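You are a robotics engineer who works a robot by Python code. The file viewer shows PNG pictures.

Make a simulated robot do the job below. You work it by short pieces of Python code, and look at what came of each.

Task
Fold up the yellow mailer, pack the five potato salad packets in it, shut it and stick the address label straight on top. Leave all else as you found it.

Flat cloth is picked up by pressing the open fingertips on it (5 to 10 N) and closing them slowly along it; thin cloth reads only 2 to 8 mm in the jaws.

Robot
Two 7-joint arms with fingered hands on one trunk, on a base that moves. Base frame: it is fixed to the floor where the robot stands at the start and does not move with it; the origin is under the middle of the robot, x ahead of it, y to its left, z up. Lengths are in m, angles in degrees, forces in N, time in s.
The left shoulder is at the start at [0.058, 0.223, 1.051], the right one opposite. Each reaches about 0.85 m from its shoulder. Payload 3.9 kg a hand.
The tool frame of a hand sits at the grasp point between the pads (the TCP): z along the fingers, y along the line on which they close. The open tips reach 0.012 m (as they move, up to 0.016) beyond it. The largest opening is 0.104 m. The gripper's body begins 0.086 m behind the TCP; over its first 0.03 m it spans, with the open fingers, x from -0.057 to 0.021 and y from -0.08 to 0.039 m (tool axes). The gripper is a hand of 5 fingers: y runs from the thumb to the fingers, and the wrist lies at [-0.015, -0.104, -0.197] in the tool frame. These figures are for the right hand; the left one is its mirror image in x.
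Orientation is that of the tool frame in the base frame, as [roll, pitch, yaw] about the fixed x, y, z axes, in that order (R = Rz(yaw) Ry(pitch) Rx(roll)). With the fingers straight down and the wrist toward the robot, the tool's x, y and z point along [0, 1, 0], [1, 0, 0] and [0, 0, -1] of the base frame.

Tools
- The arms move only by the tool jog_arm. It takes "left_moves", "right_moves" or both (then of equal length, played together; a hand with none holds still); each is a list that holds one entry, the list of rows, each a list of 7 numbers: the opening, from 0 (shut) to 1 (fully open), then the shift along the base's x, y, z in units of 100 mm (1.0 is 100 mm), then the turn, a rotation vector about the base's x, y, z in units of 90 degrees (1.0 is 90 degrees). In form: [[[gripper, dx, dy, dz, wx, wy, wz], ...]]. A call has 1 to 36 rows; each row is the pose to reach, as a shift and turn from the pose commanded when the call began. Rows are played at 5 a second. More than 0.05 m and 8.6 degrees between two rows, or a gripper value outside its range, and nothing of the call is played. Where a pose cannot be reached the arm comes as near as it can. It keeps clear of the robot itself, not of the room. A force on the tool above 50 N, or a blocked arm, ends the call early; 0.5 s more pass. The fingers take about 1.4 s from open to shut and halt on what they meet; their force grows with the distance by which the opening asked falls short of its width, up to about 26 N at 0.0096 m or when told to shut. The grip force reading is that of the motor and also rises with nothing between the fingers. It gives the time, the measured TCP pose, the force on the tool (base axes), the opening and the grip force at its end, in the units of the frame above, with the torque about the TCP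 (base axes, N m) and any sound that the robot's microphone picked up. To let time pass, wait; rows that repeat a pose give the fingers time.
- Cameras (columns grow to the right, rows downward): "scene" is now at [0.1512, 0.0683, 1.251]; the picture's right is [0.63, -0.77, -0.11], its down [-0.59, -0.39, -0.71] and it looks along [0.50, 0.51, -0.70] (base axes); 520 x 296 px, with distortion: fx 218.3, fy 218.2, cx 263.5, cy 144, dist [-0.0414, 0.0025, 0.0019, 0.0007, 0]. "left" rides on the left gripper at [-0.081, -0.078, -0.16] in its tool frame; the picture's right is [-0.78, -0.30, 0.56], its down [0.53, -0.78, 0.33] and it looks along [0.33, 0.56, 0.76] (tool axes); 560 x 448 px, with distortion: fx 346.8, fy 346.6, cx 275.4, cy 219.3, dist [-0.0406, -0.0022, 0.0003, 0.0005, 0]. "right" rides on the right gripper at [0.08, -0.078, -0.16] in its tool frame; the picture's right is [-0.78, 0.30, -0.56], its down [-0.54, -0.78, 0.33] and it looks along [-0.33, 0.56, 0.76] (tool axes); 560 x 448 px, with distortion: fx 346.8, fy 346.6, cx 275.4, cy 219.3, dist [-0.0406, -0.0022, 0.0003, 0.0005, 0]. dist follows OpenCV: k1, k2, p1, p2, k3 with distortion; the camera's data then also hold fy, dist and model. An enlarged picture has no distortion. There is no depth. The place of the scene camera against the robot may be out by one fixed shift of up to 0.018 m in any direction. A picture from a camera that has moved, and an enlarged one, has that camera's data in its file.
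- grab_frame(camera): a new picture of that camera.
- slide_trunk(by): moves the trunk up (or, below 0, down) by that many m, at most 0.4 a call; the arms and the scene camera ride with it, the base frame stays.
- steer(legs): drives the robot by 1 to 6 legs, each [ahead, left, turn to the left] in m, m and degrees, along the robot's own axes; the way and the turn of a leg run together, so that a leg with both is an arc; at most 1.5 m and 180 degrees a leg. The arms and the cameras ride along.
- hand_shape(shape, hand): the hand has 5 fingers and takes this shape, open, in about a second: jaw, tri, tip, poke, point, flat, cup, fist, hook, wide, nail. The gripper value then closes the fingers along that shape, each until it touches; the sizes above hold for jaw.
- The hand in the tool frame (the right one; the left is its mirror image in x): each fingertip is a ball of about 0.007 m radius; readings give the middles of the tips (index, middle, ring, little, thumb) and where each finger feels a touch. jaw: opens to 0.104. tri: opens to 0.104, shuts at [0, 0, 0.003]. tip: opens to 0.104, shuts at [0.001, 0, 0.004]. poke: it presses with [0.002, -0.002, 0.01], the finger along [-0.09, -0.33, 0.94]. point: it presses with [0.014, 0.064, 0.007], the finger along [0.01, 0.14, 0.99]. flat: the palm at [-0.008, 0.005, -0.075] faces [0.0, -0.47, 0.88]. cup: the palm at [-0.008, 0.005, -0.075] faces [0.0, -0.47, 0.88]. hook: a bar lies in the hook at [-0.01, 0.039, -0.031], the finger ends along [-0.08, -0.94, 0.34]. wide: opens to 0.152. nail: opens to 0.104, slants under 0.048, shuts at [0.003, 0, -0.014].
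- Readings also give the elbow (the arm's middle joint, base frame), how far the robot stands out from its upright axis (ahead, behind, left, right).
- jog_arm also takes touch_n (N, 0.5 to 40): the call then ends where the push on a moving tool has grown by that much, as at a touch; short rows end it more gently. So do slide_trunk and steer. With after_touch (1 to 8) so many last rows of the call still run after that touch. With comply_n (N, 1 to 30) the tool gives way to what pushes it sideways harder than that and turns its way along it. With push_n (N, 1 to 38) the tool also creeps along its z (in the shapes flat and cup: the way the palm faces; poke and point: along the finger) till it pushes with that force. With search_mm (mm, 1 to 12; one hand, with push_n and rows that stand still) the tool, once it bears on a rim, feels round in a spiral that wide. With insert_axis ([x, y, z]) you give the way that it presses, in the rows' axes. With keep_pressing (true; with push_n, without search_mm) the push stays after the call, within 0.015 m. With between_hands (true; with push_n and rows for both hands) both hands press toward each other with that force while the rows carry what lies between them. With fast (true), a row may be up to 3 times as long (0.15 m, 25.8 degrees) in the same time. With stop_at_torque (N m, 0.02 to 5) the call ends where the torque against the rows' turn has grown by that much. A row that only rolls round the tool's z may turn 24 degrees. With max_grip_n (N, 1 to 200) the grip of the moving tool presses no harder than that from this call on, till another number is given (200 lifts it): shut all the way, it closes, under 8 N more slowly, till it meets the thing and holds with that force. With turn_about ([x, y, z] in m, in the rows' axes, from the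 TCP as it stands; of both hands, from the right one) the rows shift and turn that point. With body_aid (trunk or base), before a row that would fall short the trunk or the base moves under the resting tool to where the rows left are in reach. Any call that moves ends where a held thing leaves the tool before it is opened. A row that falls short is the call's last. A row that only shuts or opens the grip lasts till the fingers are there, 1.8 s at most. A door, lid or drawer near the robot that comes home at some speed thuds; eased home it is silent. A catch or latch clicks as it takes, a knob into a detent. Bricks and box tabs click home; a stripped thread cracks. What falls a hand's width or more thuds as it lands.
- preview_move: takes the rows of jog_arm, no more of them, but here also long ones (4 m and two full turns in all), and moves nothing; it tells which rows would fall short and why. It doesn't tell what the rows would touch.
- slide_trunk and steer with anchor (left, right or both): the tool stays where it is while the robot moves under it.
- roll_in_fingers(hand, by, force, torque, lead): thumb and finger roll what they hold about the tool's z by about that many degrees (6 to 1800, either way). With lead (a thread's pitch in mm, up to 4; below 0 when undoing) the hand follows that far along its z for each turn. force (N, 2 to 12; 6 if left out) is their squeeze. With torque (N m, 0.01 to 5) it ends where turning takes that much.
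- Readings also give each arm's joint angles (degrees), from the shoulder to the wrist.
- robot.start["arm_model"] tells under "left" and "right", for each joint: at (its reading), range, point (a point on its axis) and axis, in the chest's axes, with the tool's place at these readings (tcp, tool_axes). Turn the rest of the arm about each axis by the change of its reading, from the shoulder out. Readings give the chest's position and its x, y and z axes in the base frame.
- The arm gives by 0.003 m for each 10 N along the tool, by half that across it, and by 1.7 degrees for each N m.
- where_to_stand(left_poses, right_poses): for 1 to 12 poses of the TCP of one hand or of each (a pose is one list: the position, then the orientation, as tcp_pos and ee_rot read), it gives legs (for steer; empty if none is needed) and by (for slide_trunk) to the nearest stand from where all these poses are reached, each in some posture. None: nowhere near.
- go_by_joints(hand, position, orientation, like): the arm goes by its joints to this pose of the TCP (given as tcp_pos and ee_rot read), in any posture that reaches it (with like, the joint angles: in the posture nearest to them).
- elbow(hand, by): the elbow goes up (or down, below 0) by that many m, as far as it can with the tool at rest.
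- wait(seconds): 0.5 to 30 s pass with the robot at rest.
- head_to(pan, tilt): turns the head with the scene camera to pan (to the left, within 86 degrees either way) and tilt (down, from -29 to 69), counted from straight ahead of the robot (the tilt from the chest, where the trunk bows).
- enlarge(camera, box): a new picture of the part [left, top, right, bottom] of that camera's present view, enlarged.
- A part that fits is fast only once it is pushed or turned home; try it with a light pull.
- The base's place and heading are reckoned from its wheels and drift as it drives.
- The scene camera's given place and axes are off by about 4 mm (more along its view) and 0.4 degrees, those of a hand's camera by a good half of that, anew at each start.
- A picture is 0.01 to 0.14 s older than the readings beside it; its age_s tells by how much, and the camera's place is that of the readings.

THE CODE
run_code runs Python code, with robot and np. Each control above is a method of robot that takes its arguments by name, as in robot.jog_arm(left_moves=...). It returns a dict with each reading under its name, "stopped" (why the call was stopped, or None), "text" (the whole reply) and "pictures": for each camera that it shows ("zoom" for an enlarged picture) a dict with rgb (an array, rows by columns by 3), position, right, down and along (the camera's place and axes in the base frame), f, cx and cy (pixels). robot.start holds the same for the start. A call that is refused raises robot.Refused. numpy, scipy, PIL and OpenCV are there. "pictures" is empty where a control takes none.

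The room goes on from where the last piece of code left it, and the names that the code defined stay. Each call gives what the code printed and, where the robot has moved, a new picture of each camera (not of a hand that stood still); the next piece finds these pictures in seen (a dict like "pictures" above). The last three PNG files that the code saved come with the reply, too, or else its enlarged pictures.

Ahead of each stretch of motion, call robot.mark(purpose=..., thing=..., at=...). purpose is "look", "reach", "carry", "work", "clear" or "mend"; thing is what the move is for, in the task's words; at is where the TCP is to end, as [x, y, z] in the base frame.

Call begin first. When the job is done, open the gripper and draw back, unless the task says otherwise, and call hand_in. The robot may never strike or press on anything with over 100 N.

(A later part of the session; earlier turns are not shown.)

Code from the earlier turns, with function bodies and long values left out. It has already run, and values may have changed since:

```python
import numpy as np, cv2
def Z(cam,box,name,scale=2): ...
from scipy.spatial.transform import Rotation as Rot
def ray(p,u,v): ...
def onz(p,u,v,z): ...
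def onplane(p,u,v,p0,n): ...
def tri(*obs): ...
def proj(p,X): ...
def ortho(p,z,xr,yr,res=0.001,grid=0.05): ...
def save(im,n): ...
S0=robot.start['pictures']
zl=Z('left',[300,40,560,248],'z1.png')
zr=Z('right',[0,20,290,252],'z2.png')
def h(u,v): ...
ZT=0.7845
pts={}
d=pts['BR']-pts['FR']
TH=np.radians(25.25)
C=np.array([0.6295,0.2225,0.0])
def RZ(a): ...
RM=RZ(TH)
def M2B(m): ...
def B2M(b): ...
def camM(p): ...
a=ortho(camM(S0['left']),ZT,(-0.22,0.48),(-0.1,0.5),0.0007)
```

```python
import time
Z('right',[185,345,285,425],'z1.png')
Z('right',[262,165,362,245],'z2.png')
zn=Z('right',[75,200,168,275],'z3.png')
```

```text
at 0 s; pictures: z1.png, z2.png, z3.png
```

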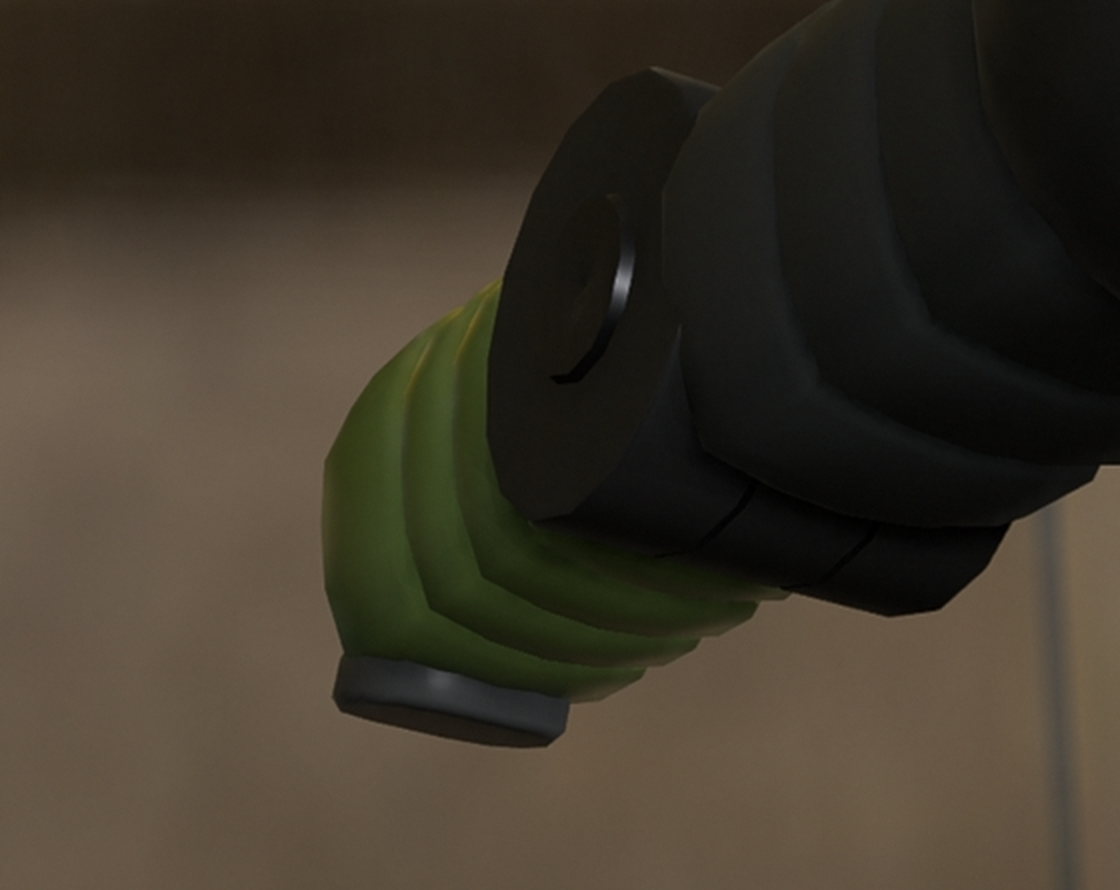

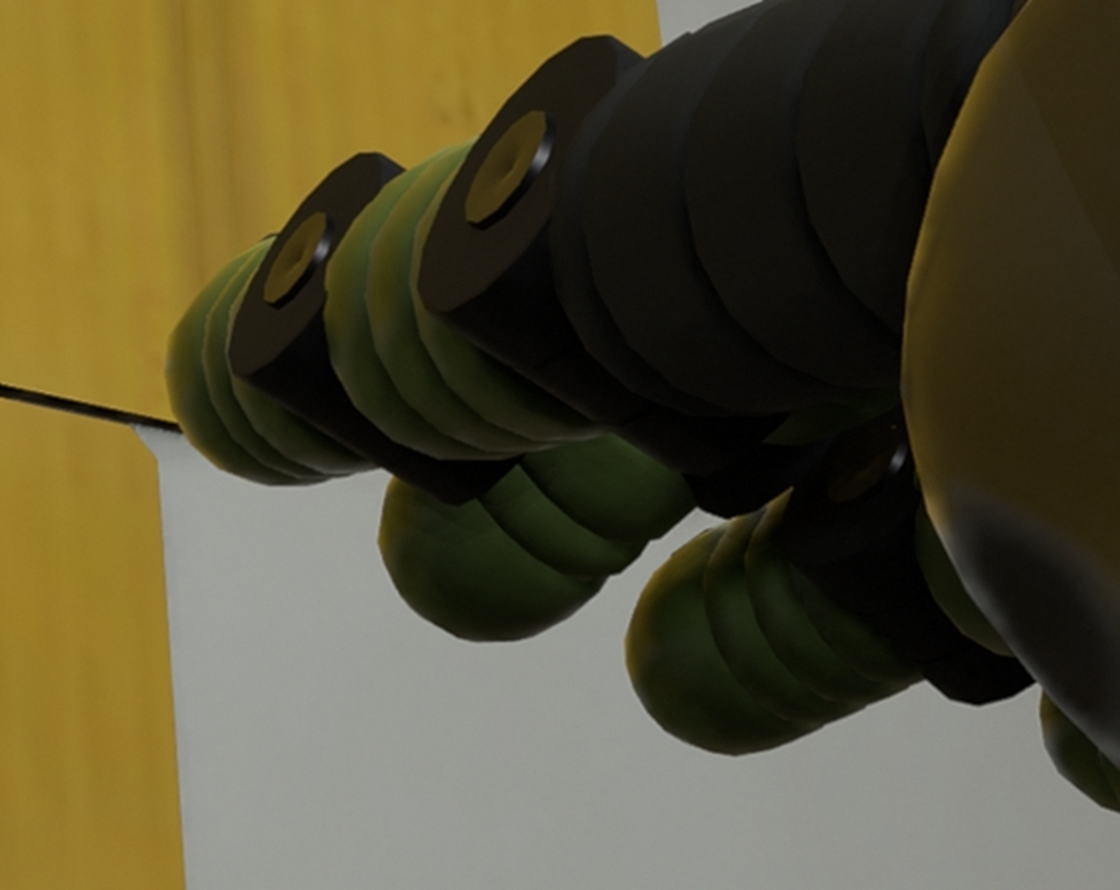

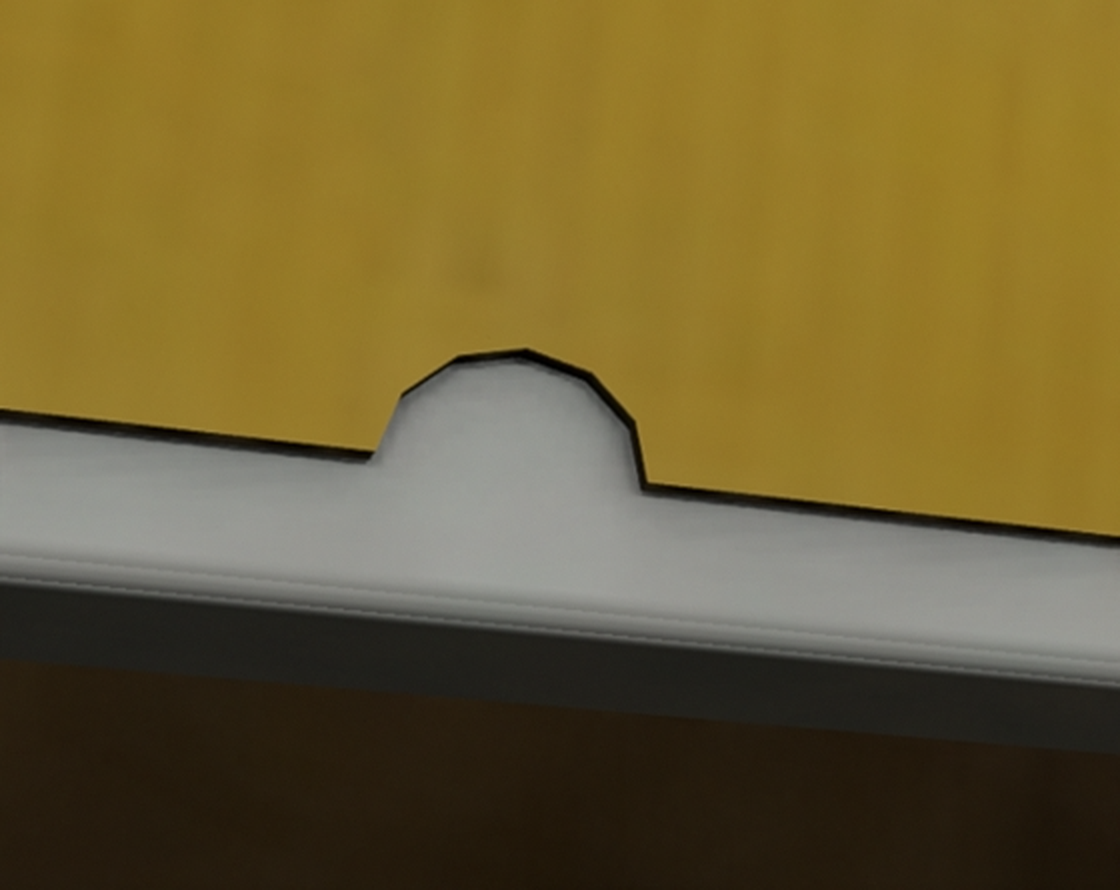

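```python
q=camM(zn)
g=zn['rgb'].astype(float).sum(2)
for col in (60,120,400,480):
    prof=g[190:290,col]; i=np.argmin(prof); print(col,i+190,prof[max(i-6,0):i+8].round())
for (u,v1,v2) in [(200,431,443),(900,509,522)]:
    a=onz(q,*h(u,v1),ZT); b=onplane(q,*h(u,v2),a,np.array([1.,0,0])); print(a,b,a[2]-b[2])
print(onz(q,*h(560,615),ZT-0.003),onz(q,*h(560,636),ZT-0.005))
e=onz(q,*h(560,636),ZT-0.005); print(onplane(q,*h(560,705),e,np.array([1.,0,0])))
```

```text
60 212 [320. 319. 323. 339. 288. 139.  48.  57.  56.  60. 119. 144. 203. 317.]
120 219 [316. 316. 322. 336. 282. 118.  53.  64.  53.  65.  87. 143. 249. 340.]
400 251 [311. 308. 312. 332. 246.  85.   8.  23.  46.  93. 124. 176. 283. 358.]
480 260 [305. 307. 310. 327. 288. 127.  14.  22.  46.  79. 120. 212. 322. 357.]
[-0.16385679  0.02430737  0.7845    ] [-0.16385679  0.02387912  0.78125048] 0.0032495233794291867
[-0.16371316 -0.03249976  0.7845    ] [-0.16371316 -0.03354523  0.78065802] 0.003841983197010568
[-0.17575722 -0.00539717  0.7815    ] [-0.17705868 -0.00592111  0.7795    ]
[-0.17705868 -0.01056518  0.75638459]
at 0 s; pictures: none, as the robot has not moved
```

```python
AM=robot.start['arm_model']
def FK(side,q,full=False):
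    m=AM[side]; R=np.eye(3); t=np.zeros(3); P=[];A=[]
    for i in range(7):
        a=np.array(m['axis'][i]);a=a/np.linalg.norm(a);p=np.array(m['point'][i])
        P.append(R@p+t);A.append(R@a)
        th=np.radians(q[i]-m['at'][i]);K=np.array([[0,-a[2],a[1]],[a[2],0,-a[0]],[-a[1],a[0],0]])
        Ri=np.eye(3)+np.sin(th)*K+(1-np.cos(th))*K@K
        t=R@(p-Ri@p)+t;R=R@Ri
    T=np.array(m['tool_axes']).T
    u,_,vt=np.linalg.svd(T);T=u@vt
    pos=R@np.array(m['tcp'])+t
    return (pos,R@T,np.array(P),np.array(A)) if full else (pos,R@T)
def IK(side,pos,Rt,q0,iters=80,center=0.0):
    q=np.array(q0,float);rg=np.array(AM[side]['range']);mid=rg.mean(1);half=(rg[:,1]-rg[:,0])/2
    for it in range(iters):
        p,R,P,A=FK(side,q,True)
        e=np.r_[pos-p,0.25*Rot.from_matrix(Rt@R.T).as_rotvec()]
        J=np.r_[np.cross(A,p-P).T,0.25*A.T]
        Jp=J.T@np.linalg.inv(J@J.T+1e-4*np.eye(6))
        dq=Jp@e
        if center:
            s=(q-mid)/half; dq+=(np.eye(7)-Jp@J)@(-center*s**5)
        n=np.abs(dq).max()
        if n>0.3:dq*=0.3/n
        q=np.clip(q+np.degrees(dq),rg[:,0]+1,rg[:,1]-1)
        if np.linalg.norm(e)<2e-4 and (not center or it>15):break
    return q,np.linalg.norm(e)
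st=robot.start
CA=np.array(st['chest axes']).T;CP=np.array(st['chest position'])
for s in('left','right'):
    p,R,P,A=FK(s,st[s+'_joint angles'],True)
    print(s,(CA@p+CP).round(4),st[s+'_tcp_pos']);print((P@CA.T+CP).round(3))
    print('upper',np.linalg.norm(P[3]-P[1]),'fore',np.linalg.norm(P[5]-P[3]), 'wrist in tool',((P[4:]-p)@R).round(3),(A[6]@R).round(3))
print(st['text'])
```

```text
left [0.3071 0.4147 1.0049] [0.3087, 0.4156, 1.0035]
[[ 0.057  0.155  1.05 ]
 [ 0.057  0.224  1.05 ]
 [ 0.014  0.311  1.065]
 [-0.07   0.521  1.108]
 [ 0.02   0.504  1.144]
 [ 0.203  0.43   1.202]
 [ 0.236  0.43   1.158]]
upper 0.328162199943302 fore 0.3029665825127225 wrist in tool [[ 0.089 -0.287 -0.139]
 [ 0.015 -0.104 -0.197]
 [ 0.015 -0.071 -0.153]] [-0.    -0.602 -0.799]
right [0.4284 0.0738 0.9905] [0.4297, 0.075, 0.9898]
[[ 0.057 -0.152  1.05 ]
 [ 0.057 -0.222  1.05 ]
 [ 0.145 -0.234  1.093]
 [ 0.352 -0.243  1.192]
 [ 0.355 -0.145  1.197]
 [ 0.324  0.059  1.188]
 [ 0.357  0.059  1.144]]
upper 0.3282101295780838 fore 0.3030216658920613 wrist in tool [[-0.218 -0.074 -0.207]
 [-0.015 -0.104 -0.197]
 [-0.015 -0.071 -0.153]] [-0.     0.602  0.799]
time: 0.0
left_tcp_pos: [0.3087, 0.4156, 1.0035]
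left_ee_rot: [179.9, 0.1, 89.9]
left_contact_force: [0.2, 0.1, -0.3]
left_moment: [0.0, 0.03, 0.06]
left_opening: 0.1037
left_grasp_force: 0.0
left_shape: jaw
left_fingertips: [[-0.0057, 0.0578, 0.003], [0.011, 0.0592, 0.0044], [0.0274, 0.0603, 0.0001], [0.0435, 0.0571, -0.0194], [0.0, -0.0588, 0.002]]
left_joint angles: [81.4, 117.4, -42.8, 131.9, 104.0, -72.0, 22.3]
left_elbow: [-0.0665, 0.5178, 1.1103]
right_tcp_pos: [0.4297, 0.075, 0.9898]
right_ee_rot: [180.0, 0.1, 90.1]
right_contact_force: [-0.3, -0.3, 0.3]
right_moment: [-0.01, -0.01, 0.0]
right_opening: 0.1034
right_grasp_force: 0.0
right_shape: jaw
right_fingertips: [[0.0058, 0.058, 0.0028], [-0.0109, 0.059, 0.0039], [-0.0278, 0.0588, 0.0003], [-0.0423, 0.0564, -0.0186], [-0.0001, -0.0584, 0.0021]]
right_joint angles: [125.2, 7.2, -88.5, 106.1, -100.8, 93.1, -81.5]
right_elbow: [0.3538, -0.2434, 1.1946]
trunk travel left (down, up): [-0.175, 0.216]
robot x, y, heading: [-0.0015, 0.003, -0.4]
stands out: [0.506, 0.424, 0.596, 0.297]
chest position: [0.0177, 0.0034, 1.0565]
chest axes: [[0.986, -0.0004, -0.1669], [0.0, 1.0, -0.0022], [0.1669, 0.0021, 0.986]]
head pan, tilt: [40.0, 37.2]
at 0 s; pictures: none, as the robot has not moved
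```

```python
R0=np.array([[0,1,0],[1,0,0],[0,0,-1.]]).T
def ORI(yaw=0,tilt=0,roll=0):
    # yaw about vertical; tilt>0 swings the fingers (tool z) toward tool y; roll about heading
    return Rot.from_euler('z',yaw,degrees=True).as_matrix()@Rot.from_euler('x',roll,degrees=True).as_matrix()@Rot.from_euler('y',-tilt,degrees=True).as_matrix()@R0
def test(side,pos,R,bx=-0.48,by=0,dz=0,q0=None):
    cp=CP+np.array([bx,by,dz])
    q,e=IK(side,CA.T@(np.array(pos)-cp),CA.T@R,st[side+'_joint angles'] if q0 is None else q0,150,0.3)
    el=CA@FK(side,q,True)[2][3]+cp
    return q.round(0),round(e,4),el.round(2)
for dz in(0,0.12):
  print('dz',dz)
  for pos,o in [((-0.14,-0.05,.79),(0,0)),((-0.14,-0.05,.79),(0,40)),((0,-0.05,.79),(45,0)),((0,-0.28,.79),(90,0)),((0,-0.28,.79),(90,40)),((0,-0.12,.82),(90,0)),((0,-0.12,.82),(-90,0)),((0.12,-0.18,.79),(90,30)),((0.12,-0.1,.85),(130,30)),((0.3,-0.32,.79),(0,0)),((0.0,-0.0,1.0),(0,0)),((0.0,-0.12,1.0),(90,60))]:
    print(pos,o,*test('right',pos,ORI(*o),dz=dz))
```

```text
dz 0
(-0.14, -0.05, 0.79) (0, 0) [ 113.   18. -117.  142. -131.   89.  -50.] 0.0002 [-0.11 -0.31  1.11]
(-0.14, -0.05, 0.79) (0, 40) [ 112.  -22. -146.  141. -135.  114.    5.] 0.0588 [-0.13 -0.09  1.1 ]
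(0, -0.05, 0.79) (45, 0) [ 101.   39. -104.  114. -119.   47. -138.] 0.0 [-0.16 -0.41  1.05]
(0, -0.28, 0.79) (90, 0) [  58.   47.  -34.   84.  -86.   93. -171.] 0.3252 [-0.24 -0.45  0.91]
(0, -0.28, 0.79) (90, 40) [  50.   28.    5.   55.  -82.  111. -171.] 0.4125 [-0.22 -0.38  0.85]
(0, -0.12, 0.82) (90, 0) [  70.   39.  -53.   96.  -87.   81. -171.] 0.2218 [-0.19 -0.41  0.93]
(0, -0.12, 0.82) (-90, 0) [ 118.   12. -120.   94.  -82.   99.  -15.] 0.0001 [-0.11 -0.27  1.15]
(0.12, -0.18, 0.79) (90, 30) [  82.   16.  -26.    8.  -82.   95. -171.] 0.4905 [-0.12 -0.3   0.97]
(0.12, -0.1, 0.85) (130, 30) [  89.    3.  -33.   10.  -78.  114. -171.] 0.4792 [-0.1  -0.23  1.01]
(0.3, -0.32, 0.79) (0, 0) [  93.   18.  -86.   16.  -92.   47. -171.] 0.0527 [-0.11 -0.3   1.02]
(0.0, -0.0, 1.0) (0, 0) [130.  20. -96. 107. -99.  84. -92.] 0.0 [-0.15 -0.31  1.21]
(0.0, -0.12, 1.0) (90, 60) [ 117.   57. -122.   95. -152.  -61. -115.] 0.0001 [-0.24 -0.49  1.1 ]
dz 0.12
(-0.14, -0.05, 0.79) (0, 0) [  92.   17. -127.  131. -154.   89.  -51.] 0.0002 [-0.11 -0.3   1.12]
(-0.14, -0.05, 0.79) (0, 40) [  89.  -22. -146.  124. -154.  114.   -5.] 0.1367 [-0.13 -0.09  1.1 ]
(0, -0.05, 0.79) (45, 0) [  86.   36. -107.  106. -136.   39. -133.] 0.0001 [-0.16 -0.4   1.1 ]
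(0, -0.28, 0.79) (90, 0) [  53.   43.  -42.   71.  -88.   82. -171.] 0.3865 [-0.24 -0.44  1.  ]
(0, -0.28, 0.79) (90, 40) [  82.   45. -132.   48. -161.  -85. -137.] 0.0001 [-0.2  -0.44  1.09]
(0, -0.12, 0.82) (90, 0) [  64.   38.  -63.   88.  -89.   67. -171.] 0.2698 [-0.2  -0.41  1.02]
(0, -0.12, 0.82) (-90, 0) [ 100.   11. -120.   88.  -96.   97.  -12.] 0.0001 [-0.1  -0.27  1.17]
(0.12, -0.18, 0.79) (90, 30) [  78.   17. -137.   11. -155.  -88. -121.] 0.0023 [-0.13 -0.3   1.04]
(0.12, -0.1, 0.85) (130, 30) [  82.    2.  -40.    9.  -79.  110. -171.] 0.5273 [-0.11 -0.22  1.08]
(0.3, -0.32, 0.79) (0, 0) [  82.   18.  -89.   17.  -91.   34. -171.] 0.086 [-0.12 -0.3   1.08]
(0.0, -0.0, 1.0) (0, 0) [ 118.   19. -104.  113. -115.   80.  -81.] 0.0 [-0.12 -0.31  1.26]
(0.0, -0.12, 1.0) (90, 60) [  99.   53. -119.   88. -154.  -65. -127.] 0.0001 [-0.21 -0.47  1.16]
at 0 s; pictures: none, as the robot has not moved
```

```python
rng=np.random.default_rng(0)
def margin(side,q):
    rg=np.array(AM[side]['range']);return np.minimum(q-rg[:,0],rg[:,1]-q).min()
def allsol(side,pos,R,bx=-0.48,by=0,dz=0,n=14):
    cp=CP+np.array([bx,by,dz]);rg=np.array(AM[side]['range']);best={}
    for i in range(n):
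        q0=rg[:,0]+(rg[:,1]-rg[:,0])*rng.uniform(0.15,0.85,7);q0[0]=rng.uniform(20,110);q0[1]=rng.uniform(10,60);q0[2]=rng.uniform(-90,0)
        q,e=IK(side,CA.T@(np.array(pos)-cp),CA.T@R,q0,40,0.3)
        if e<1e-3:
            k=q[5]>0;m=margin(side,q)
            if k not in best or m>best[k][0]: best[k]=(m,q.round(0),(CA@FK(side,q,True)[2][3]+cp).round(2))
    return best
t=time.time()
for yaw in(-90,-45,0,45,90,135):
  for tilt in(0,40):
    b=allsol('right',(0,-0.12,0.8),ORI(yaw,tilt),dz=0.06)
    print(yaw,tilt,*[(int(v[0]),v[1].astype(int).tolist(),v[2].tolist()) for k,v in sorted(b.items())])
print(time.time()-t)
```

```text
-90 0 (5, [98, 15, -109, 91, 80, -107, 166], [-0.1, -0.29, 1.1]) (19, [108, 11, -122, 91, -90, 96, -13], [-0.1, -0.27, 1.15])
-90 40
-45 0 (6, [26, -15, -20, 110, -44, -108, 45], [-0.31, -0.13, 0.81]) (21, [103, 23, -115, 110, -122, 93, -42], [-0.11, -0.33, 1.12])
-45 40 (19, [18, -4, -43, 103, -75, -95, 69], [-0.36, -0.19, 0.79]) (11, [11, -12, -36, 103, 97, 84, -114], [-0.4, -0.14, 0.79])
0 0 (23, [69, 41, -77, 120, 31, -85, 76], [-0.2, -0.42, 0.98])
0 40 (18, [29, 39, -62, 125, -39, -71, 78], [-0.33, -0.41, 0.86]) (18, [42, 42, -77, 125, 144, 78, -93], [-0.28, -0.43, 0.9])
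45 0 (30, [77, 51, -84, 114, 59, -50, 24], [-0.22, -0.46, 1.03]) (15, [77, 51, -83, 114, -121, 51, -157], [-0.22, -0.46, 1.03])
45 40 (28, [37, 60, -60, 116, -24, -6, 79], [-0.33, -0.5, 0.96]) (11, [28, 56, -48, 116, -149, 7, -160], [-0.35, -0.49, 0.93])
90 0 (48, [76, 45, -78, 96, 100, -60, -49], [-0.2, -0.44, 1.02]) (45, [93, 45, -102, 96, -66, 48, 127], [-0.18, -0.44, 1.08])
90 40 (41, [40, 38, -34, 81, 122, -71, -84], [-0.27, -0.42, 0.89]) (58, [63, 50, -76, 81, -25, 56, 78], [-0.24, -0.46, 0.98])
135 0 (33, [89, 32, -93, 76, 120, -82, -96], [-0.14, -0.38, 1.05]) (34, [90, 32, -95, 76, -58, 81, 83], [-0.14, -0.38, 1.06])
135 40
3.9876816272735596
at 0 s; pictures: none, as the robot has not moved
```

```python
KEYS=['tcp_pos','ee_rot','contact_force','moment','opening','grasp_force']
last=dict(robot.start)
def upd(r):
    global last
    last=dict(last);last.update(r);return r
def Rof(side,r=None):
    r=r or last; return Rot.from_euler('xyz',r[side+'_ee_rot'],degrees=True).as_matrix()
def show(r,sides=('left','right')):
    print('t',r['time'],'stopped',r['stopped'])
    for s in sides:
        if s+'_tcp_pos' not in r: continue
        print(s,'M',B2M(r[s+'_tcp_pos']).round(4),'F',(np.array(r[s+'_contact_force'])@RM).round(1),'open',r[s+'_opening'],'grip',r[s+'_grasp_force'],'q',r.get(s+'_joint angles'))
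    for l in r['text'].split('\n'):
        k=l.split(':')[0]
        if k not in robot.start: print('  >',l)
tgt=M2B([-0.50,0,0]);x0,y0,h0=last['robot x, y, heading']
th=TH-np.radians(h0);d=RZ(np.radians(h0)).T@(tgt-[x0,y0,0])
Mx=np.array([[np.sin(th),-(1-np.cos(th))],[1-np.cos(th),np.sin(th)]])/th
al=np.linalg.solve(Mx,d[:2]);print(tgt,al)
robot.mark(purpose='reach',thing='yellow mailer',at=M2B([-0.07,0.075,1.09]).tolist())
r=upd(robot.steer(legs=[[float(al[0]),float(al[1]),float(np.degrees(th))]]));print(r['text'])
r=upd(robot.slide_trunk(by=0.10))
r=upd(robot.head_to(pan=0,tilt=48));print(r['text'])
```

```text
[0.17727243 0.00921563 0.        ] [ 0.17740037 -0.03266699]
time: 2.3
left_tcp_pos: [0.2725, 0.5156, 1.0034]
left_ee_rot: [180.0, 0.2, 115.7]
left_contact_force: [0.7, 0.1, -0.3]
left_moment: [0.02, 0.02, 0.01]
left_opening: 0.1037
left_grasp_force: 0.0
left_shape: jaw
left_fingertips: [[-0.0057, 0.0578, 0.003], [0.011, 0.0592, 0.0044], [0.0274, 0.0603, 0.0001], [0.0435, 0.0571, -0.0194], [0.0, -0.0588, 0.002]]
left_joint angles: [81.4, 117.4, -42.8, 131.9, 104.1, -72.0, 22.3]
left_elbow: [-0.1129, 0.4471, 1.1076]
right_tcp_pos: [0.5294, 0.2607, 0.9896]
right_ee_rot: [-179.9, 0.1, 115.7]
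right_contact_force: [-0.4, -0.2, 0.9]
right_moment: [-0.01, 0.01, -0.01]
right_opening: 0.1034
right_grasp_force: 0.1
right_shape: jaw
right_fingertips: [[0.0058, 0.058, 0.0028], [-0.0109, 0.059, 0.0039], [-0.0278, 0.0588, 0.0003], [-0.0423, 0.0564, -0.0186], [-0.0001, -0.0584, 0.0021]]
right_joint angles: [125.2, 7.1, -88.5, 106.0, -100.8, 93.1, -81.6]
right_elbow: [0.597, -0.0604, 1.1925]
trunk travel left (down, up): [-0.175, 0.216]
robot x, y, heading: [0.1703, 0.0074, 25.8]
stands out: [0.506, 0.424, 0.596, 0.297]
chest position: [0.1894, 0.0168, 1.0577]
chest axes: [[0.8891, 0.4263, -0.1667], [-0.4327, 0.9016, -0.0021], [0.1494, 0.074, 0.986]]
head pan, tilt: [40.0, 37.2]
time: 5.7
left_tcp_pos: [0.2723, 0.5147, 1.1035]
left_ee_rot: [179.7, 0.0, 115.6]
left_contact_force: [0.4, 0.3, 0.2]
left_moment: [-0.01, 0.0, 0.03]
left_opening: 0.1037
left_grasp_force: 0.1
left_shape: jaw
left_fingertips: [[-0.0057, 0.0578, 0.003], [0.011, 0.0592, 0.0044], [0.0274, 0.0603, 0.0001], [0.0435, 0.0571, -0.0194], [0.0, -0.0588, 0.002]]
left_joint angles: [60.3, 116.3, -36.1, 129.4, 101.6, -64.5, 23.9]
left_elbow: [-0.1231, 0.443, 1.2448]
right_tcp_pos: [0.5283, 0.2616, 1.0897]
right_ee_rot: [179.9, 0.1, 115.7]
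right_contact_force: [0.3, 0.2, -0.3]
right_moment: [-0.02, -0.03, -0.01]
right_opening: 0.1034
right_grasp_force: 0.0
right_shape: jaw
right_fingertips: [[0.0058, 0.058, 0.0028], [-0.0109, 0.059, 0.0039], [-0.0278, 0.0588, 0.0003], [-0.0423, 0.0564, -0.0186], [-0.0001, -0.0584, 0.0021]]
right_joint angles: [116.3, 7.4, -90.5, 101.4, -103.7, 90.4, -86.0]
right_elbow: [0.5734, -0.0705, 1.2881]
trunk travel left (down, up): [-0.275, 0.116]
robot x, y, heading: [0.1703, 0.0074, 25.8]
stands out: [0.505, 0.381, 0.599, 0.294]
chest position: [0.1594, 0.0018, 1.1618]
chest axes: [[0.9005, 0.4321, -0.0493], [-0.4327, 0.9015, -0.0022], [0.0435, 0.0233, 0.9988]]
head pan, tilt: [0.1, 48.0]
at 6 s; pictures: scene, right, left
```

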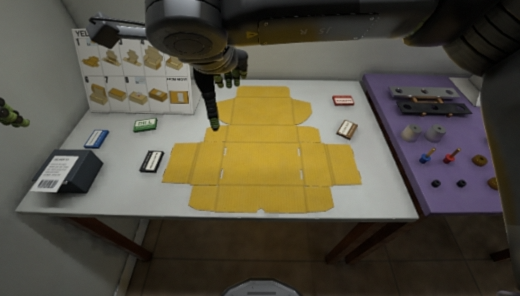

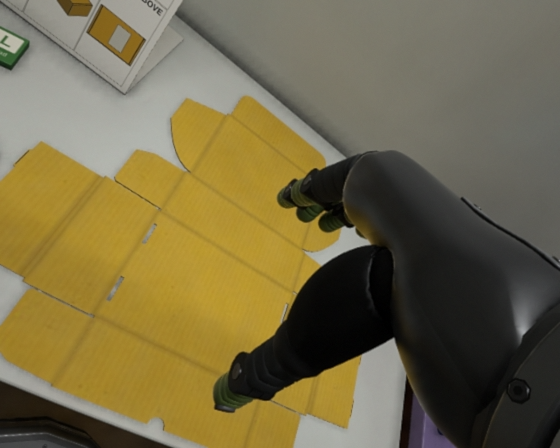

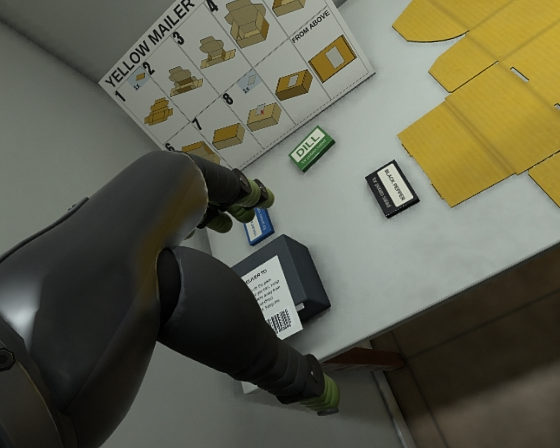

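```python
S1=dict(seen)
zsheet=Z('left',[262,10,372,110],'z1.png')
zlab=Z('left',[215,190,345,350],'z2.png')
save(ortho(camM(S1['right']),ZT,(-0.22,0.48),(-0.32,0.36),0.0007),'z3.png')
```

```text
at 6 s; pictures: z1.png, z2.png, z3.png
```

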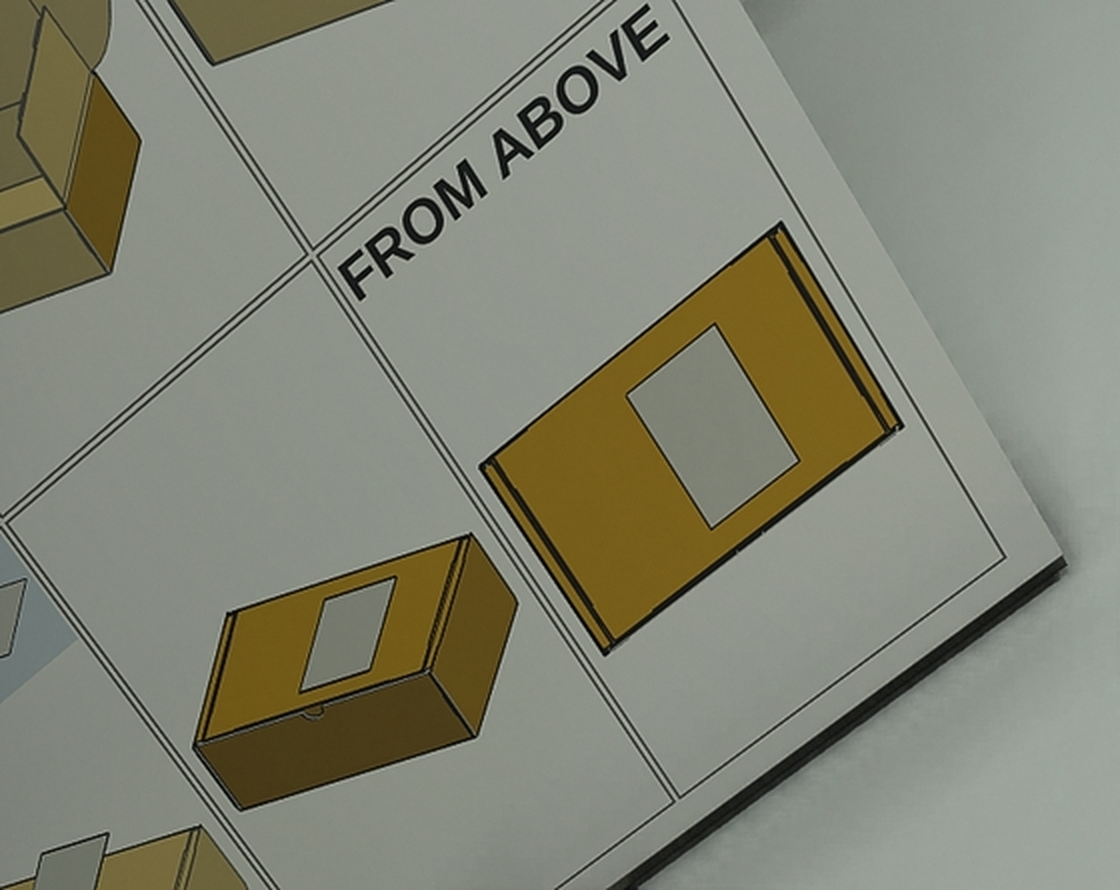

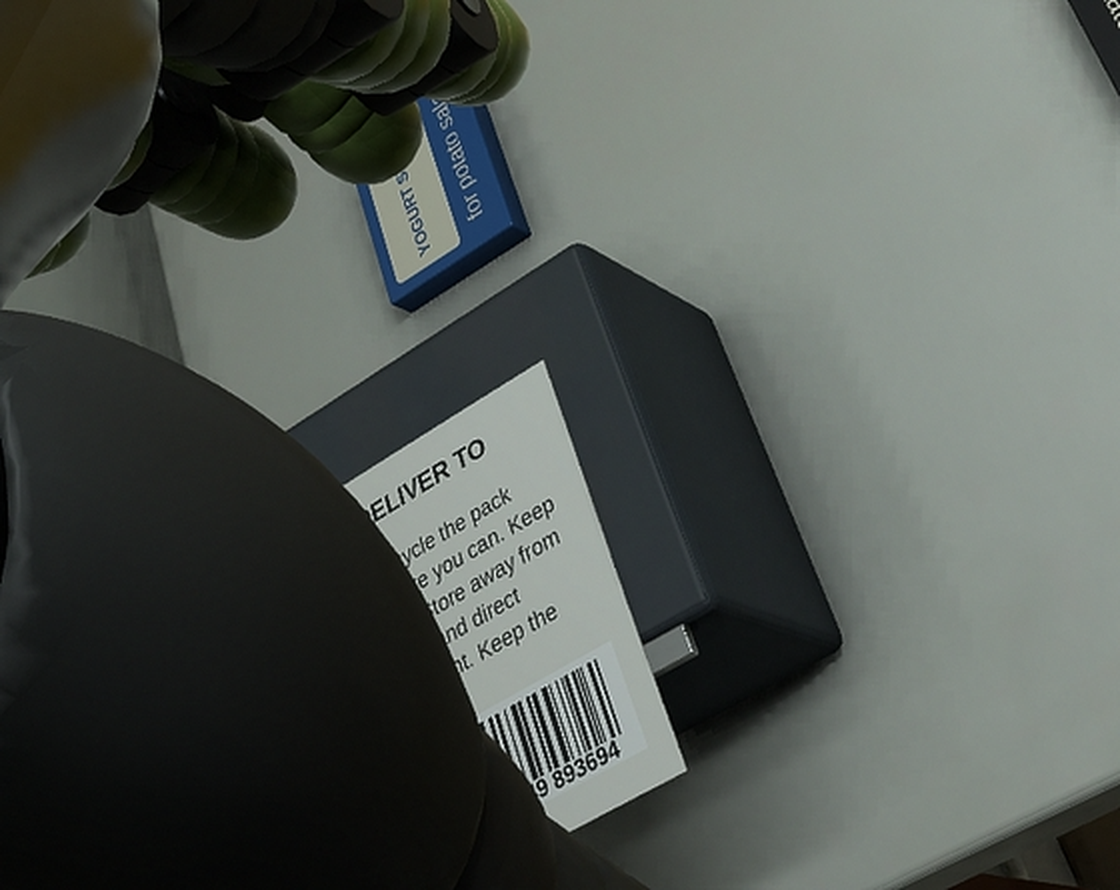

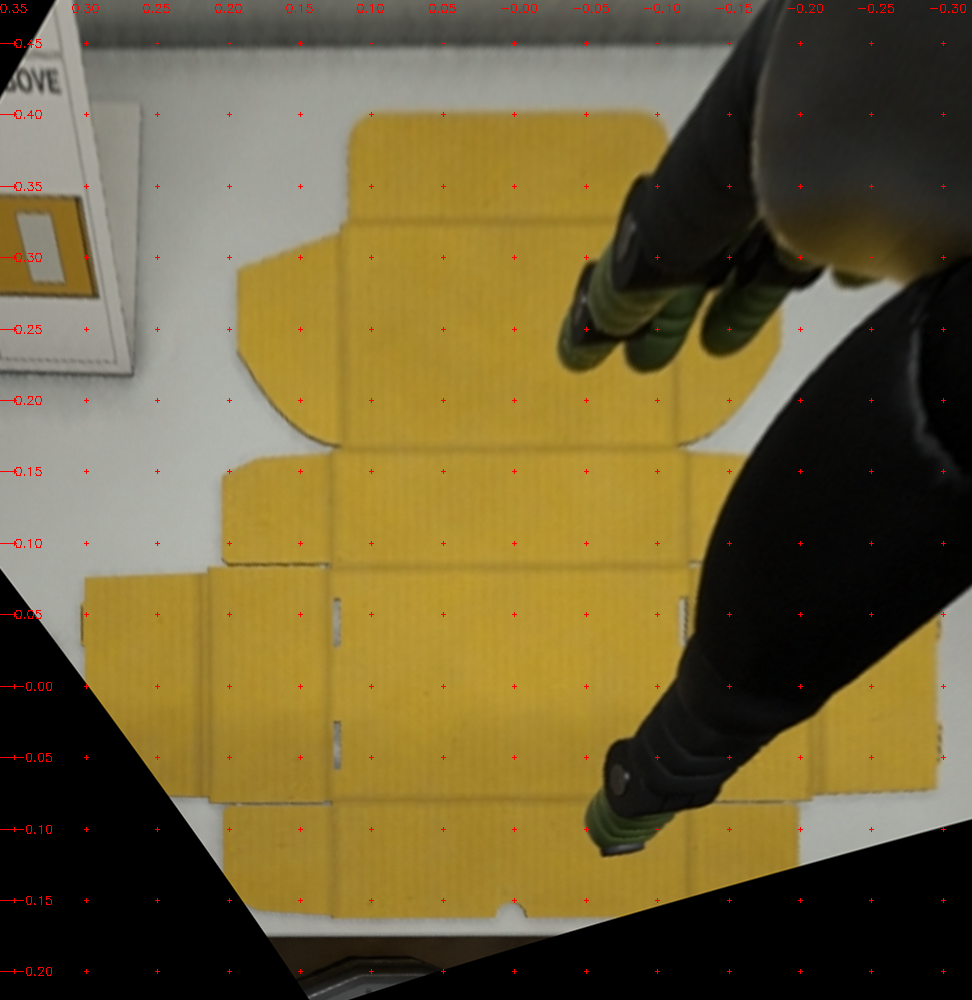

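```python
from scipy.spatial.transform import Slerp
Hm=cv2.getPerspectiveTransform(np.float32([[480,466],[781,223],[903,427],[606,655]]),np.float32([[.084,.127],[.084,-.127],[-.084,-.127],[-.084,.127]]))
print('label on lid',cv2.perspectiveTransform(np.float32([[[627,396],[716,324],[799,461],[712,529]]]),Hm).round(4))
def chestM():
    A=RM.T@np.array(last['chest axes']).T; u,_,vt=np.linalg.svd(A); return B2M(last['chest position']),u@vt
def ikM(side,pos,R,q0=None,center=0.3,iters=80):
    cp,ca=chestM()
    q,e=IK(side,ca.T@(np.array(pos,float)-cp),ca.T@R,last[side+'_joint angles'] if q0 is None else q0,iters,center)
    return q,e,FK(side,q,True)[2]@ca.T+cp
def fkM(side,q):
    cp,ca=chestM();p,R,P,A=FK(side,q,True);return ca@p+cp,ca@R,P@ca.T+cp
def poseM(side,r=None):
    r=r or last;return B2M(r[side+'_tcp_pos']),RM.T@Rof(side,r)
def eul(R): return Rot.from_matrix(RM@R).as_euler('xyz',degrees=True).tolist()
print(chestM())
q,e,P=ikM('right',(-0.13,-0.07,0.90),ORI(20,0),[60,45,-70,120,30,-70,70]);print(q.round(),e,P[3].round(2))
qa=np.array(last['right_joint angles'])
for s in np.linspace(0,1,9):
    p,R,P=fkM('right',qa+(q-qa)*s);print(p.round(2),R[:,2].round(2))
qR=q
q,e,P=ikM('left',(0.02,0.07,0.87),ORI(-80,0),[70,45,-70,100,100,-60,-40]);print(q.round(),e,P[3].round(2))
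q,e,P=ikM('left',(0.02,0.07,0.87),ORI(-80,0));print(q.round(),e,P[3].round(2))
```

```text
label on lid [[[ 0.057   0.0177]
  [ 0.0574 -0.0574]
  [-0.0572 -0.0565]
  [-0.0576  0.0176]]]
(array([-5.19328085e-01,  9.16714026e-04,  1.16180000e+00]), array([[ 0.99876169, -0.006806  ,  0.04928248],
       [ 0.00668965,  0.99997443,  0.00252545],
       [-0.04929841, -0.00219264,  0.99878169]]))
[ 71.  41. -82. 134.  39. -85.  71.] 8.343450539120464e-05 [-0.23 -0.42  1.07]
[-0.08  0.07  1.09] [ 0.  0. -1.]
[-0.16  0.14  1.07] [-0.42  0.48 -0.77]
[-0.22  0.19  1.11] [-0.55  0.81 -0.21]
[-0.22  0.2   1.17] [-0.22  0.92  0.31]
[-0.16  0.19  1.2 ] [0.35 0.83 0.43]
[-0.09  0.15  1.18] [0.79 0.61 0.1 ]
[-0.05  0.09  1.09] [ 0.82  0.36 -0.45]
[-0.06  0.01  0.99] [ 0.48  0.15 -0.86]
[-0.13 -0.07  0.9 ] [-0.  0. -1.]
[ 70.  31. -69.  80.  92. -65. -40.] 1.4314941914421624e-05 [-0.21  0.37  1.05]
[ 63.  27. -57.  80.  84. -72. -40.] 1.6309388669859734e-05 [-0.22  0.36  1.02]
at 6 s; pictures: none, as the robot has not moved
```

```python
CMD={}
def sync(side,g=None):
    p,R=poseM(side); CMD[side]=[p,R,CMD[side][2] if (g is None and side in CMD) else (1.0 if g is None else g)]
sync('left',1.0);sync('right',1.0)
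def seg_n(a,b,v,w):
    d=np.linalg.norm(b[0]-a[0]);an=np.degrees(Rot.from_matrix(b[1]@a[1].T).magnitude())
    return max(1,int(np.ceil(max(d/v,an/w)-1e-6)))
def expand(side,keys,v=0.035,w=7.5):
    # keys: (pos,R,grip[,nrows]); None keeps the last value
    a=list(CMD[side]);out=[]
    for k in keys:
        b=[a[0] if k[0] is None else np.array(k[0],float),a[1] if (len(k)<2 or k[1] is None) else k[1],a[2] if (len(k)<3 or k[2] is None) else k[2]]
        n=k[3] if len(k)>3 else seg_n(a,b,v,w)
        rv=Rot.from_matrix(b[1]@a[1].T).as_rotvec()
        for i in range(1,n+1):
            s=i/n;out.append([a[0]+(b[0]-a[0])*s,Rot.from_rotvec(rv*s).as_matrix()@a[1],a[2]+(b[2]-a[2])*s])
        a=b
    return out
def torows(side,ps):
    p0,Rc,_=CMD[side]
    return [[float(np.clip(g,0,1))]+((RM@(p-p0))*10).tolist()+(RM@Rot.from_matrix(R@Rc.T).as_rotvec()/(np.pi/2)).tolist() for p,R,g in ps]
def build(L,R,v,w):
    P={}
    if L:P['left']=expand('left',L,v,w)
    if R:P['right']=expand('right',R,v,w)
    n=max(len(x) for x in P.values())
    for s in P:P[s]=P[s]+[P[s][-1]]*(n-len(P[s]))
    return P,{s+'_moves':[torows(s,P[s])] for s in P}
def prev(L=None,R=None,v=0.035,w=7.5):
    P,a=build(L,R,v,w);r=robot.preview_move(**a);print(len(list(P.values())[0]),'rows:',r['text'][:900]);return r
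PICS=[]
def go(L=None,R=None,v=0.035,w=7.5,quiet=False,**kw):
    P,a=build(L,R,v,w)
    r=upd(robot.jog_arm(**a,**kw));PICS.append(r['pictures'])
    for s in P:
        p,Rm=poseM(s)
        if r['stopped'] or 'push_n' in kw or 'comply_n' in kw: CMD[s]=[p,Rm,P[s][-1][2]]
        else:
            CMD[s]=list(P[s][-1]);e=p-CMD[s][0];ea=np.degrees(Rot.from_matrix(Rm@CMD[s][1].T).magnitude())
            if np.linalg.norm(e)>0.002 or ea>1: print('  off',s,e.round(4),round(ea,1))
    if not quiet: show(r,list(P))
    return r
def mark(purpose,thing,at): robot.mark(purpose=purpose,thing=thing,at=[float(x) for x in M2B(at)])
def tips(side,r=None):
    r=r or last;p,R=poseM(side,r);return np.array(r[side+'_fingertips'])@R.T+p
mark('reach','front wall of the yellow mailer',(-0.13,-0.07,0.90))
r=upd(robot.go_by_joints(hand='right',position=M2B((-0.13,-0.07,0.90)).tolist(),orientation=eul(ORI(20,0)),like=qR.tolist()));show(r);sync('right')
r=upd(robot.hand_shape(shape='nail',hand='right'));print(r['right_fingertips'],r['right_opening'])
r=upd(robot.hand_shape(shape='nail',hand='left'))
prev(L=[((0.02,0.08,0.87),ORI(-80,0),0.38)])
```

```text
t 10.7 stopped None
left M [-0.1994  0.4169  1.1035] F [-0.4 -0.6 -0.6] open 0.1037 grip 0.1 q [59.5, 116.4, -35.2, 128.8, 102.4, -64.8, 23.5]
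right M [-0.1309 -0.0689  0.8996] F [-0.   0.1 -0.6] open 0.1035 grip 0.0 q [71.6, 41.1, -81.6, 134.4, 39.7, -84.6, 71.1]
[[0.0003, 0.058, 0.0016], [-0.009, -0.0033, -0.0458], [-0.0253, -0.0064, -0.0536], [-0.038, -0.0093, -0.0562], [-0.0001, -0.0584, 0.0021]] 0.098
14 rows: every row is in reach
left fingertips at the last pose, as now bent (base frame): [[0.646, 0.257, 0.868], [0.619, 0.311, 0.918], [0.63, 0.323, 0.926], [0.639, 0.33, 0.933], [0.579, 0.352, 0.87]]
at 14 s; pictures: scene, right
```

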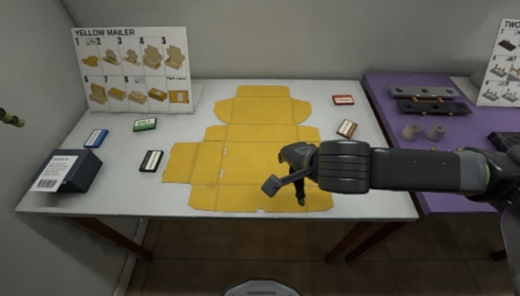

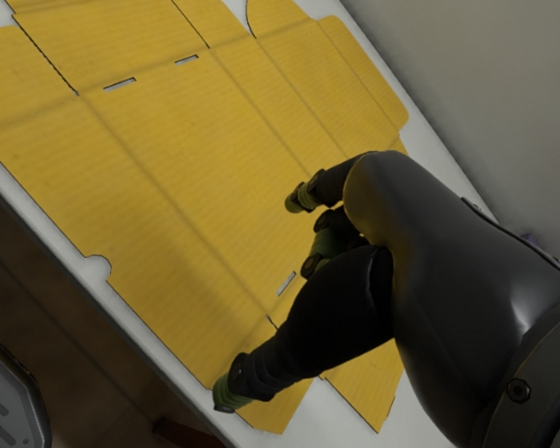

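```python
sync('left');sync('right')
mark('reach','bottom panel of the yellow mailer',(0.02,0.08,0.85))
r=go(L=[((0.02,0.08,0.85),ORI(-80,0),0.38)],R=[(None,None,0.38,10)],v=0.03)
print(r['left_fingertips'],r['right_fingertips'],r['left_elbow'])
def box_around(cam,Xm,half):
    p=robot.grab_frame(camera=cam)['pictures'][cam]
    u,v=proj(camM(p),Xm)[0];H,W=p['rgb'].shape[:2];hh=half*H/W
    u=np.clip(u,half,W-half);v=np.clip(v,hh,H-hh)
    return [int(u-half),int(v-hh),int(u+half),int(v+hh)]
def ZM(cam,Xm,half,name,scale=2): return camM(Z(cam,box_around(cam,Xm,half),name,scale))
za=ZM('right',poseM('left')[0]+[0,0,0.02],70,'z1.png')
zb=ZM('scene',poseM('left')[0]+[0,0,0.02],44,'z2.png')
zc=ZM('right',poseM('right')[0],80,'z3.png')
```

```text
off left [-0.     -0.002  -0.0015] 0.2
t 19.2 stopped None
left M [0.02   0.078  0.8485] F [0.9 0.3 0.2] open 0.0405 grip 0.1 q [58.8, 27.0, -53.7, 79.4, 81.0, -72.8, -42.4]
right M [-0.1309 -0.0692  0.8994] F [-0.5  0.2 -0.2] open 0.0403 grip 0.1 q [71.6, 40.9, -81.7, 134.6, 39.5, -84.9, 71.3]
  > left joints allow a turn about the tool's z of: [90.0, -210.0]
  > right joints allow a turn about the tool's z of: [90.0, -240.0]
[[-0.0013, 0.0268, -0.0143], [0.0086, -0.0049, -0.0467], [0.0247, -0.0066, -0.0562], [0.0369, -0.008, -0.0619], [-0.0009, -0.0283, -0.0148]] [[0.0021, 0.0275, -0.0144], [-0.0087, -0.0034, -0.0472], [-0.0261, -0.0074, -0.0551], [-0.0373, -0.0078, -0.0614], [0.002, -0.0281, -0.0155]] [0.2716, 0.4484, 1.0]
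at 19 s; pictures: scene, right, left, z1.png, z2.png, z3.png
```

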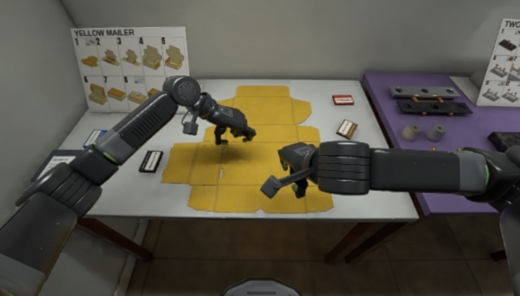

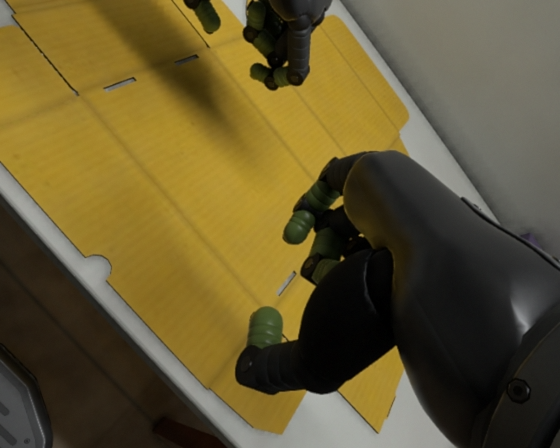

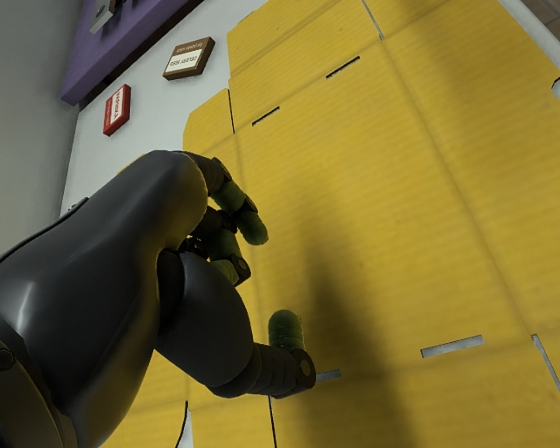

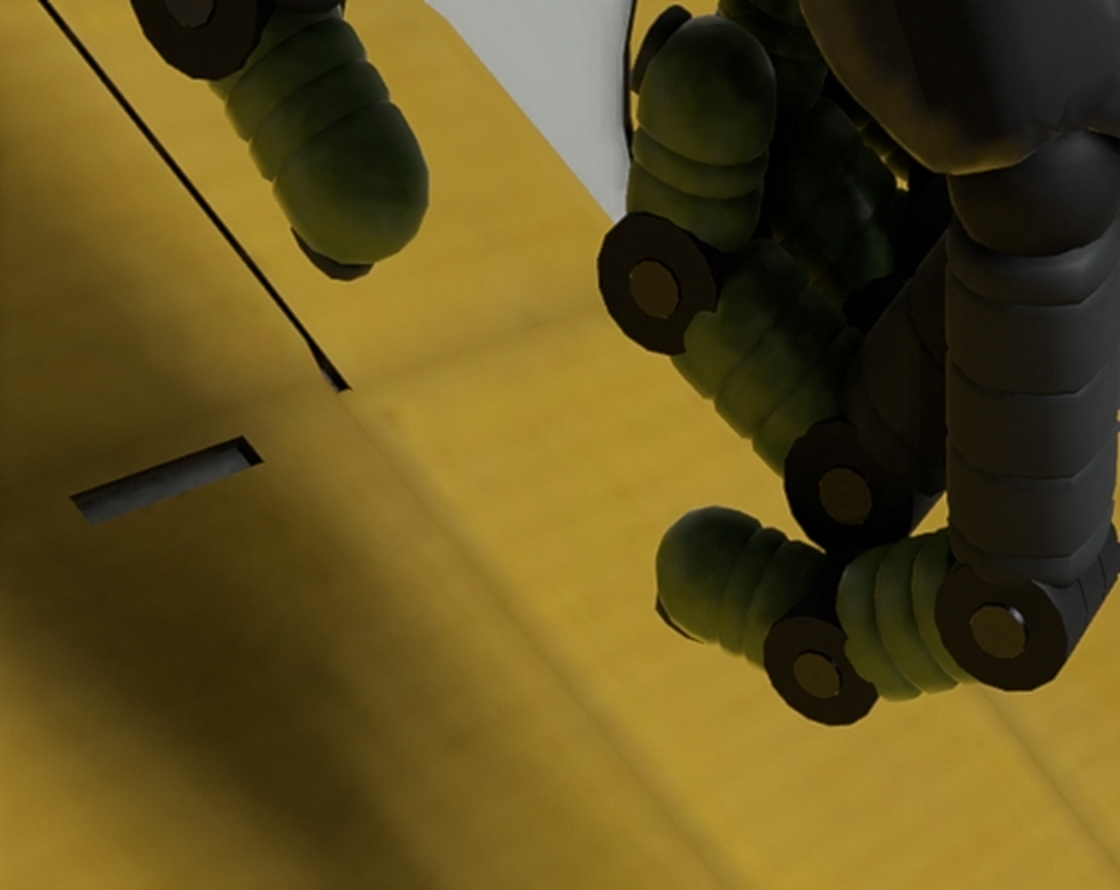

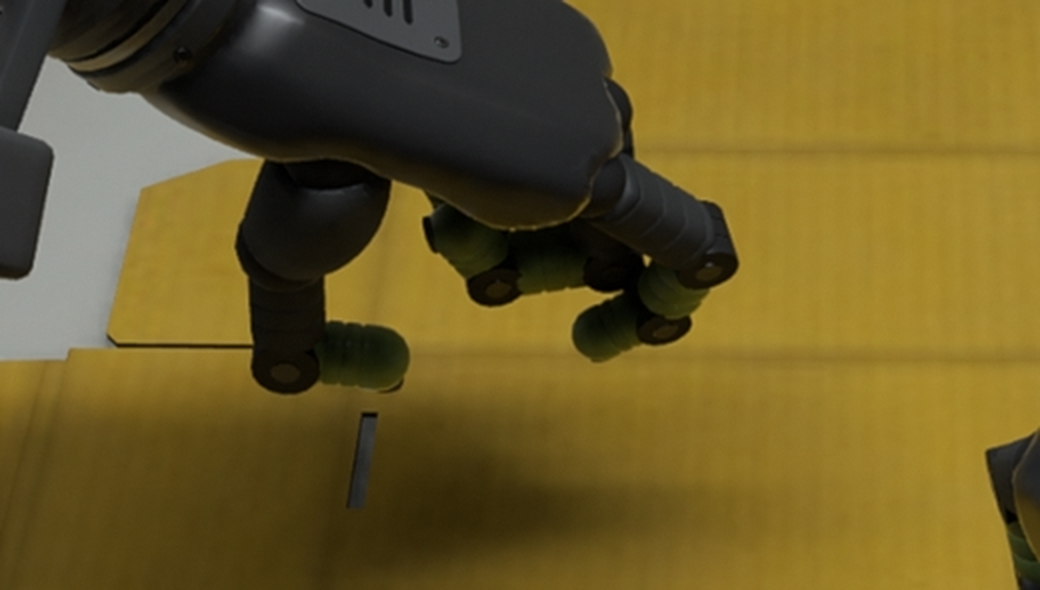

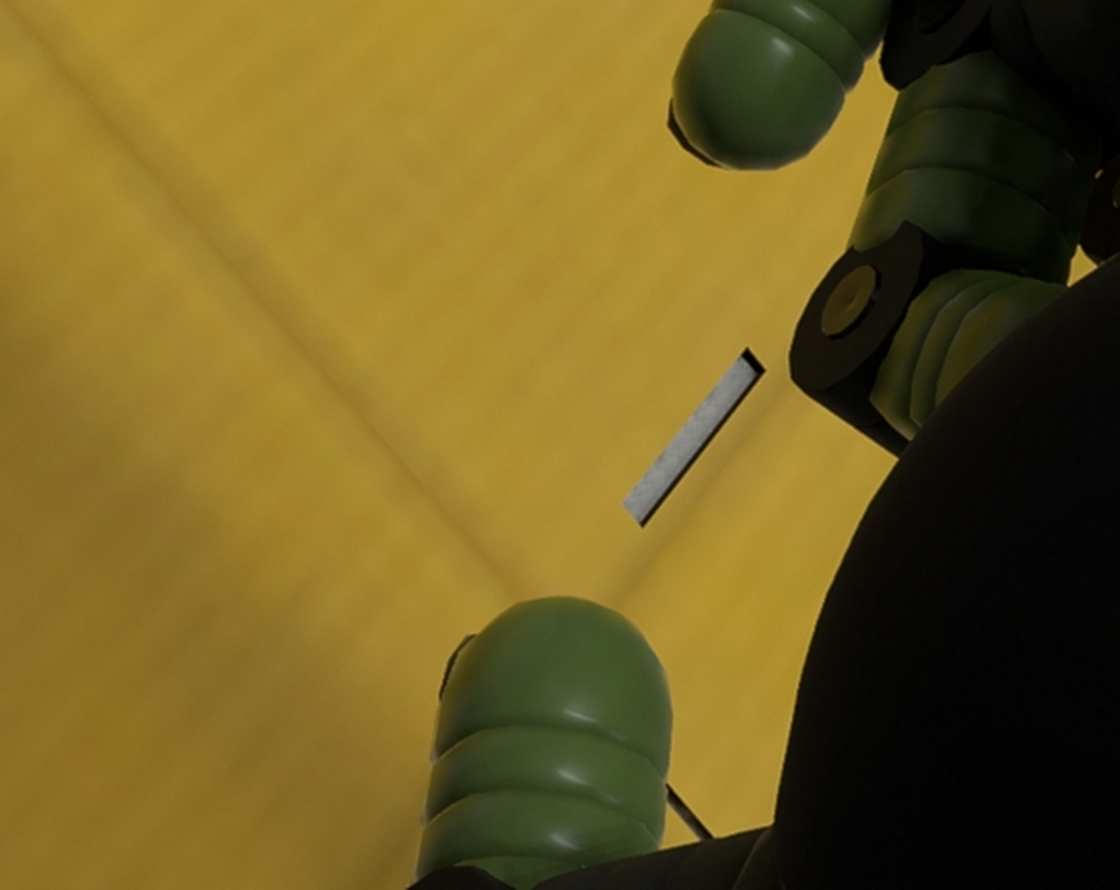

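```python
zd=camM(Z('left',[200,170,360,410],'z1.png'))
ze=camM(Z('left',[230,20,400,156],'z2.png'))
zf=camM(Z('right',[60,30,230,166],'z3.png'))
```

```text
at 19 s; pictures: z1.png, z2.png, z3.png
```

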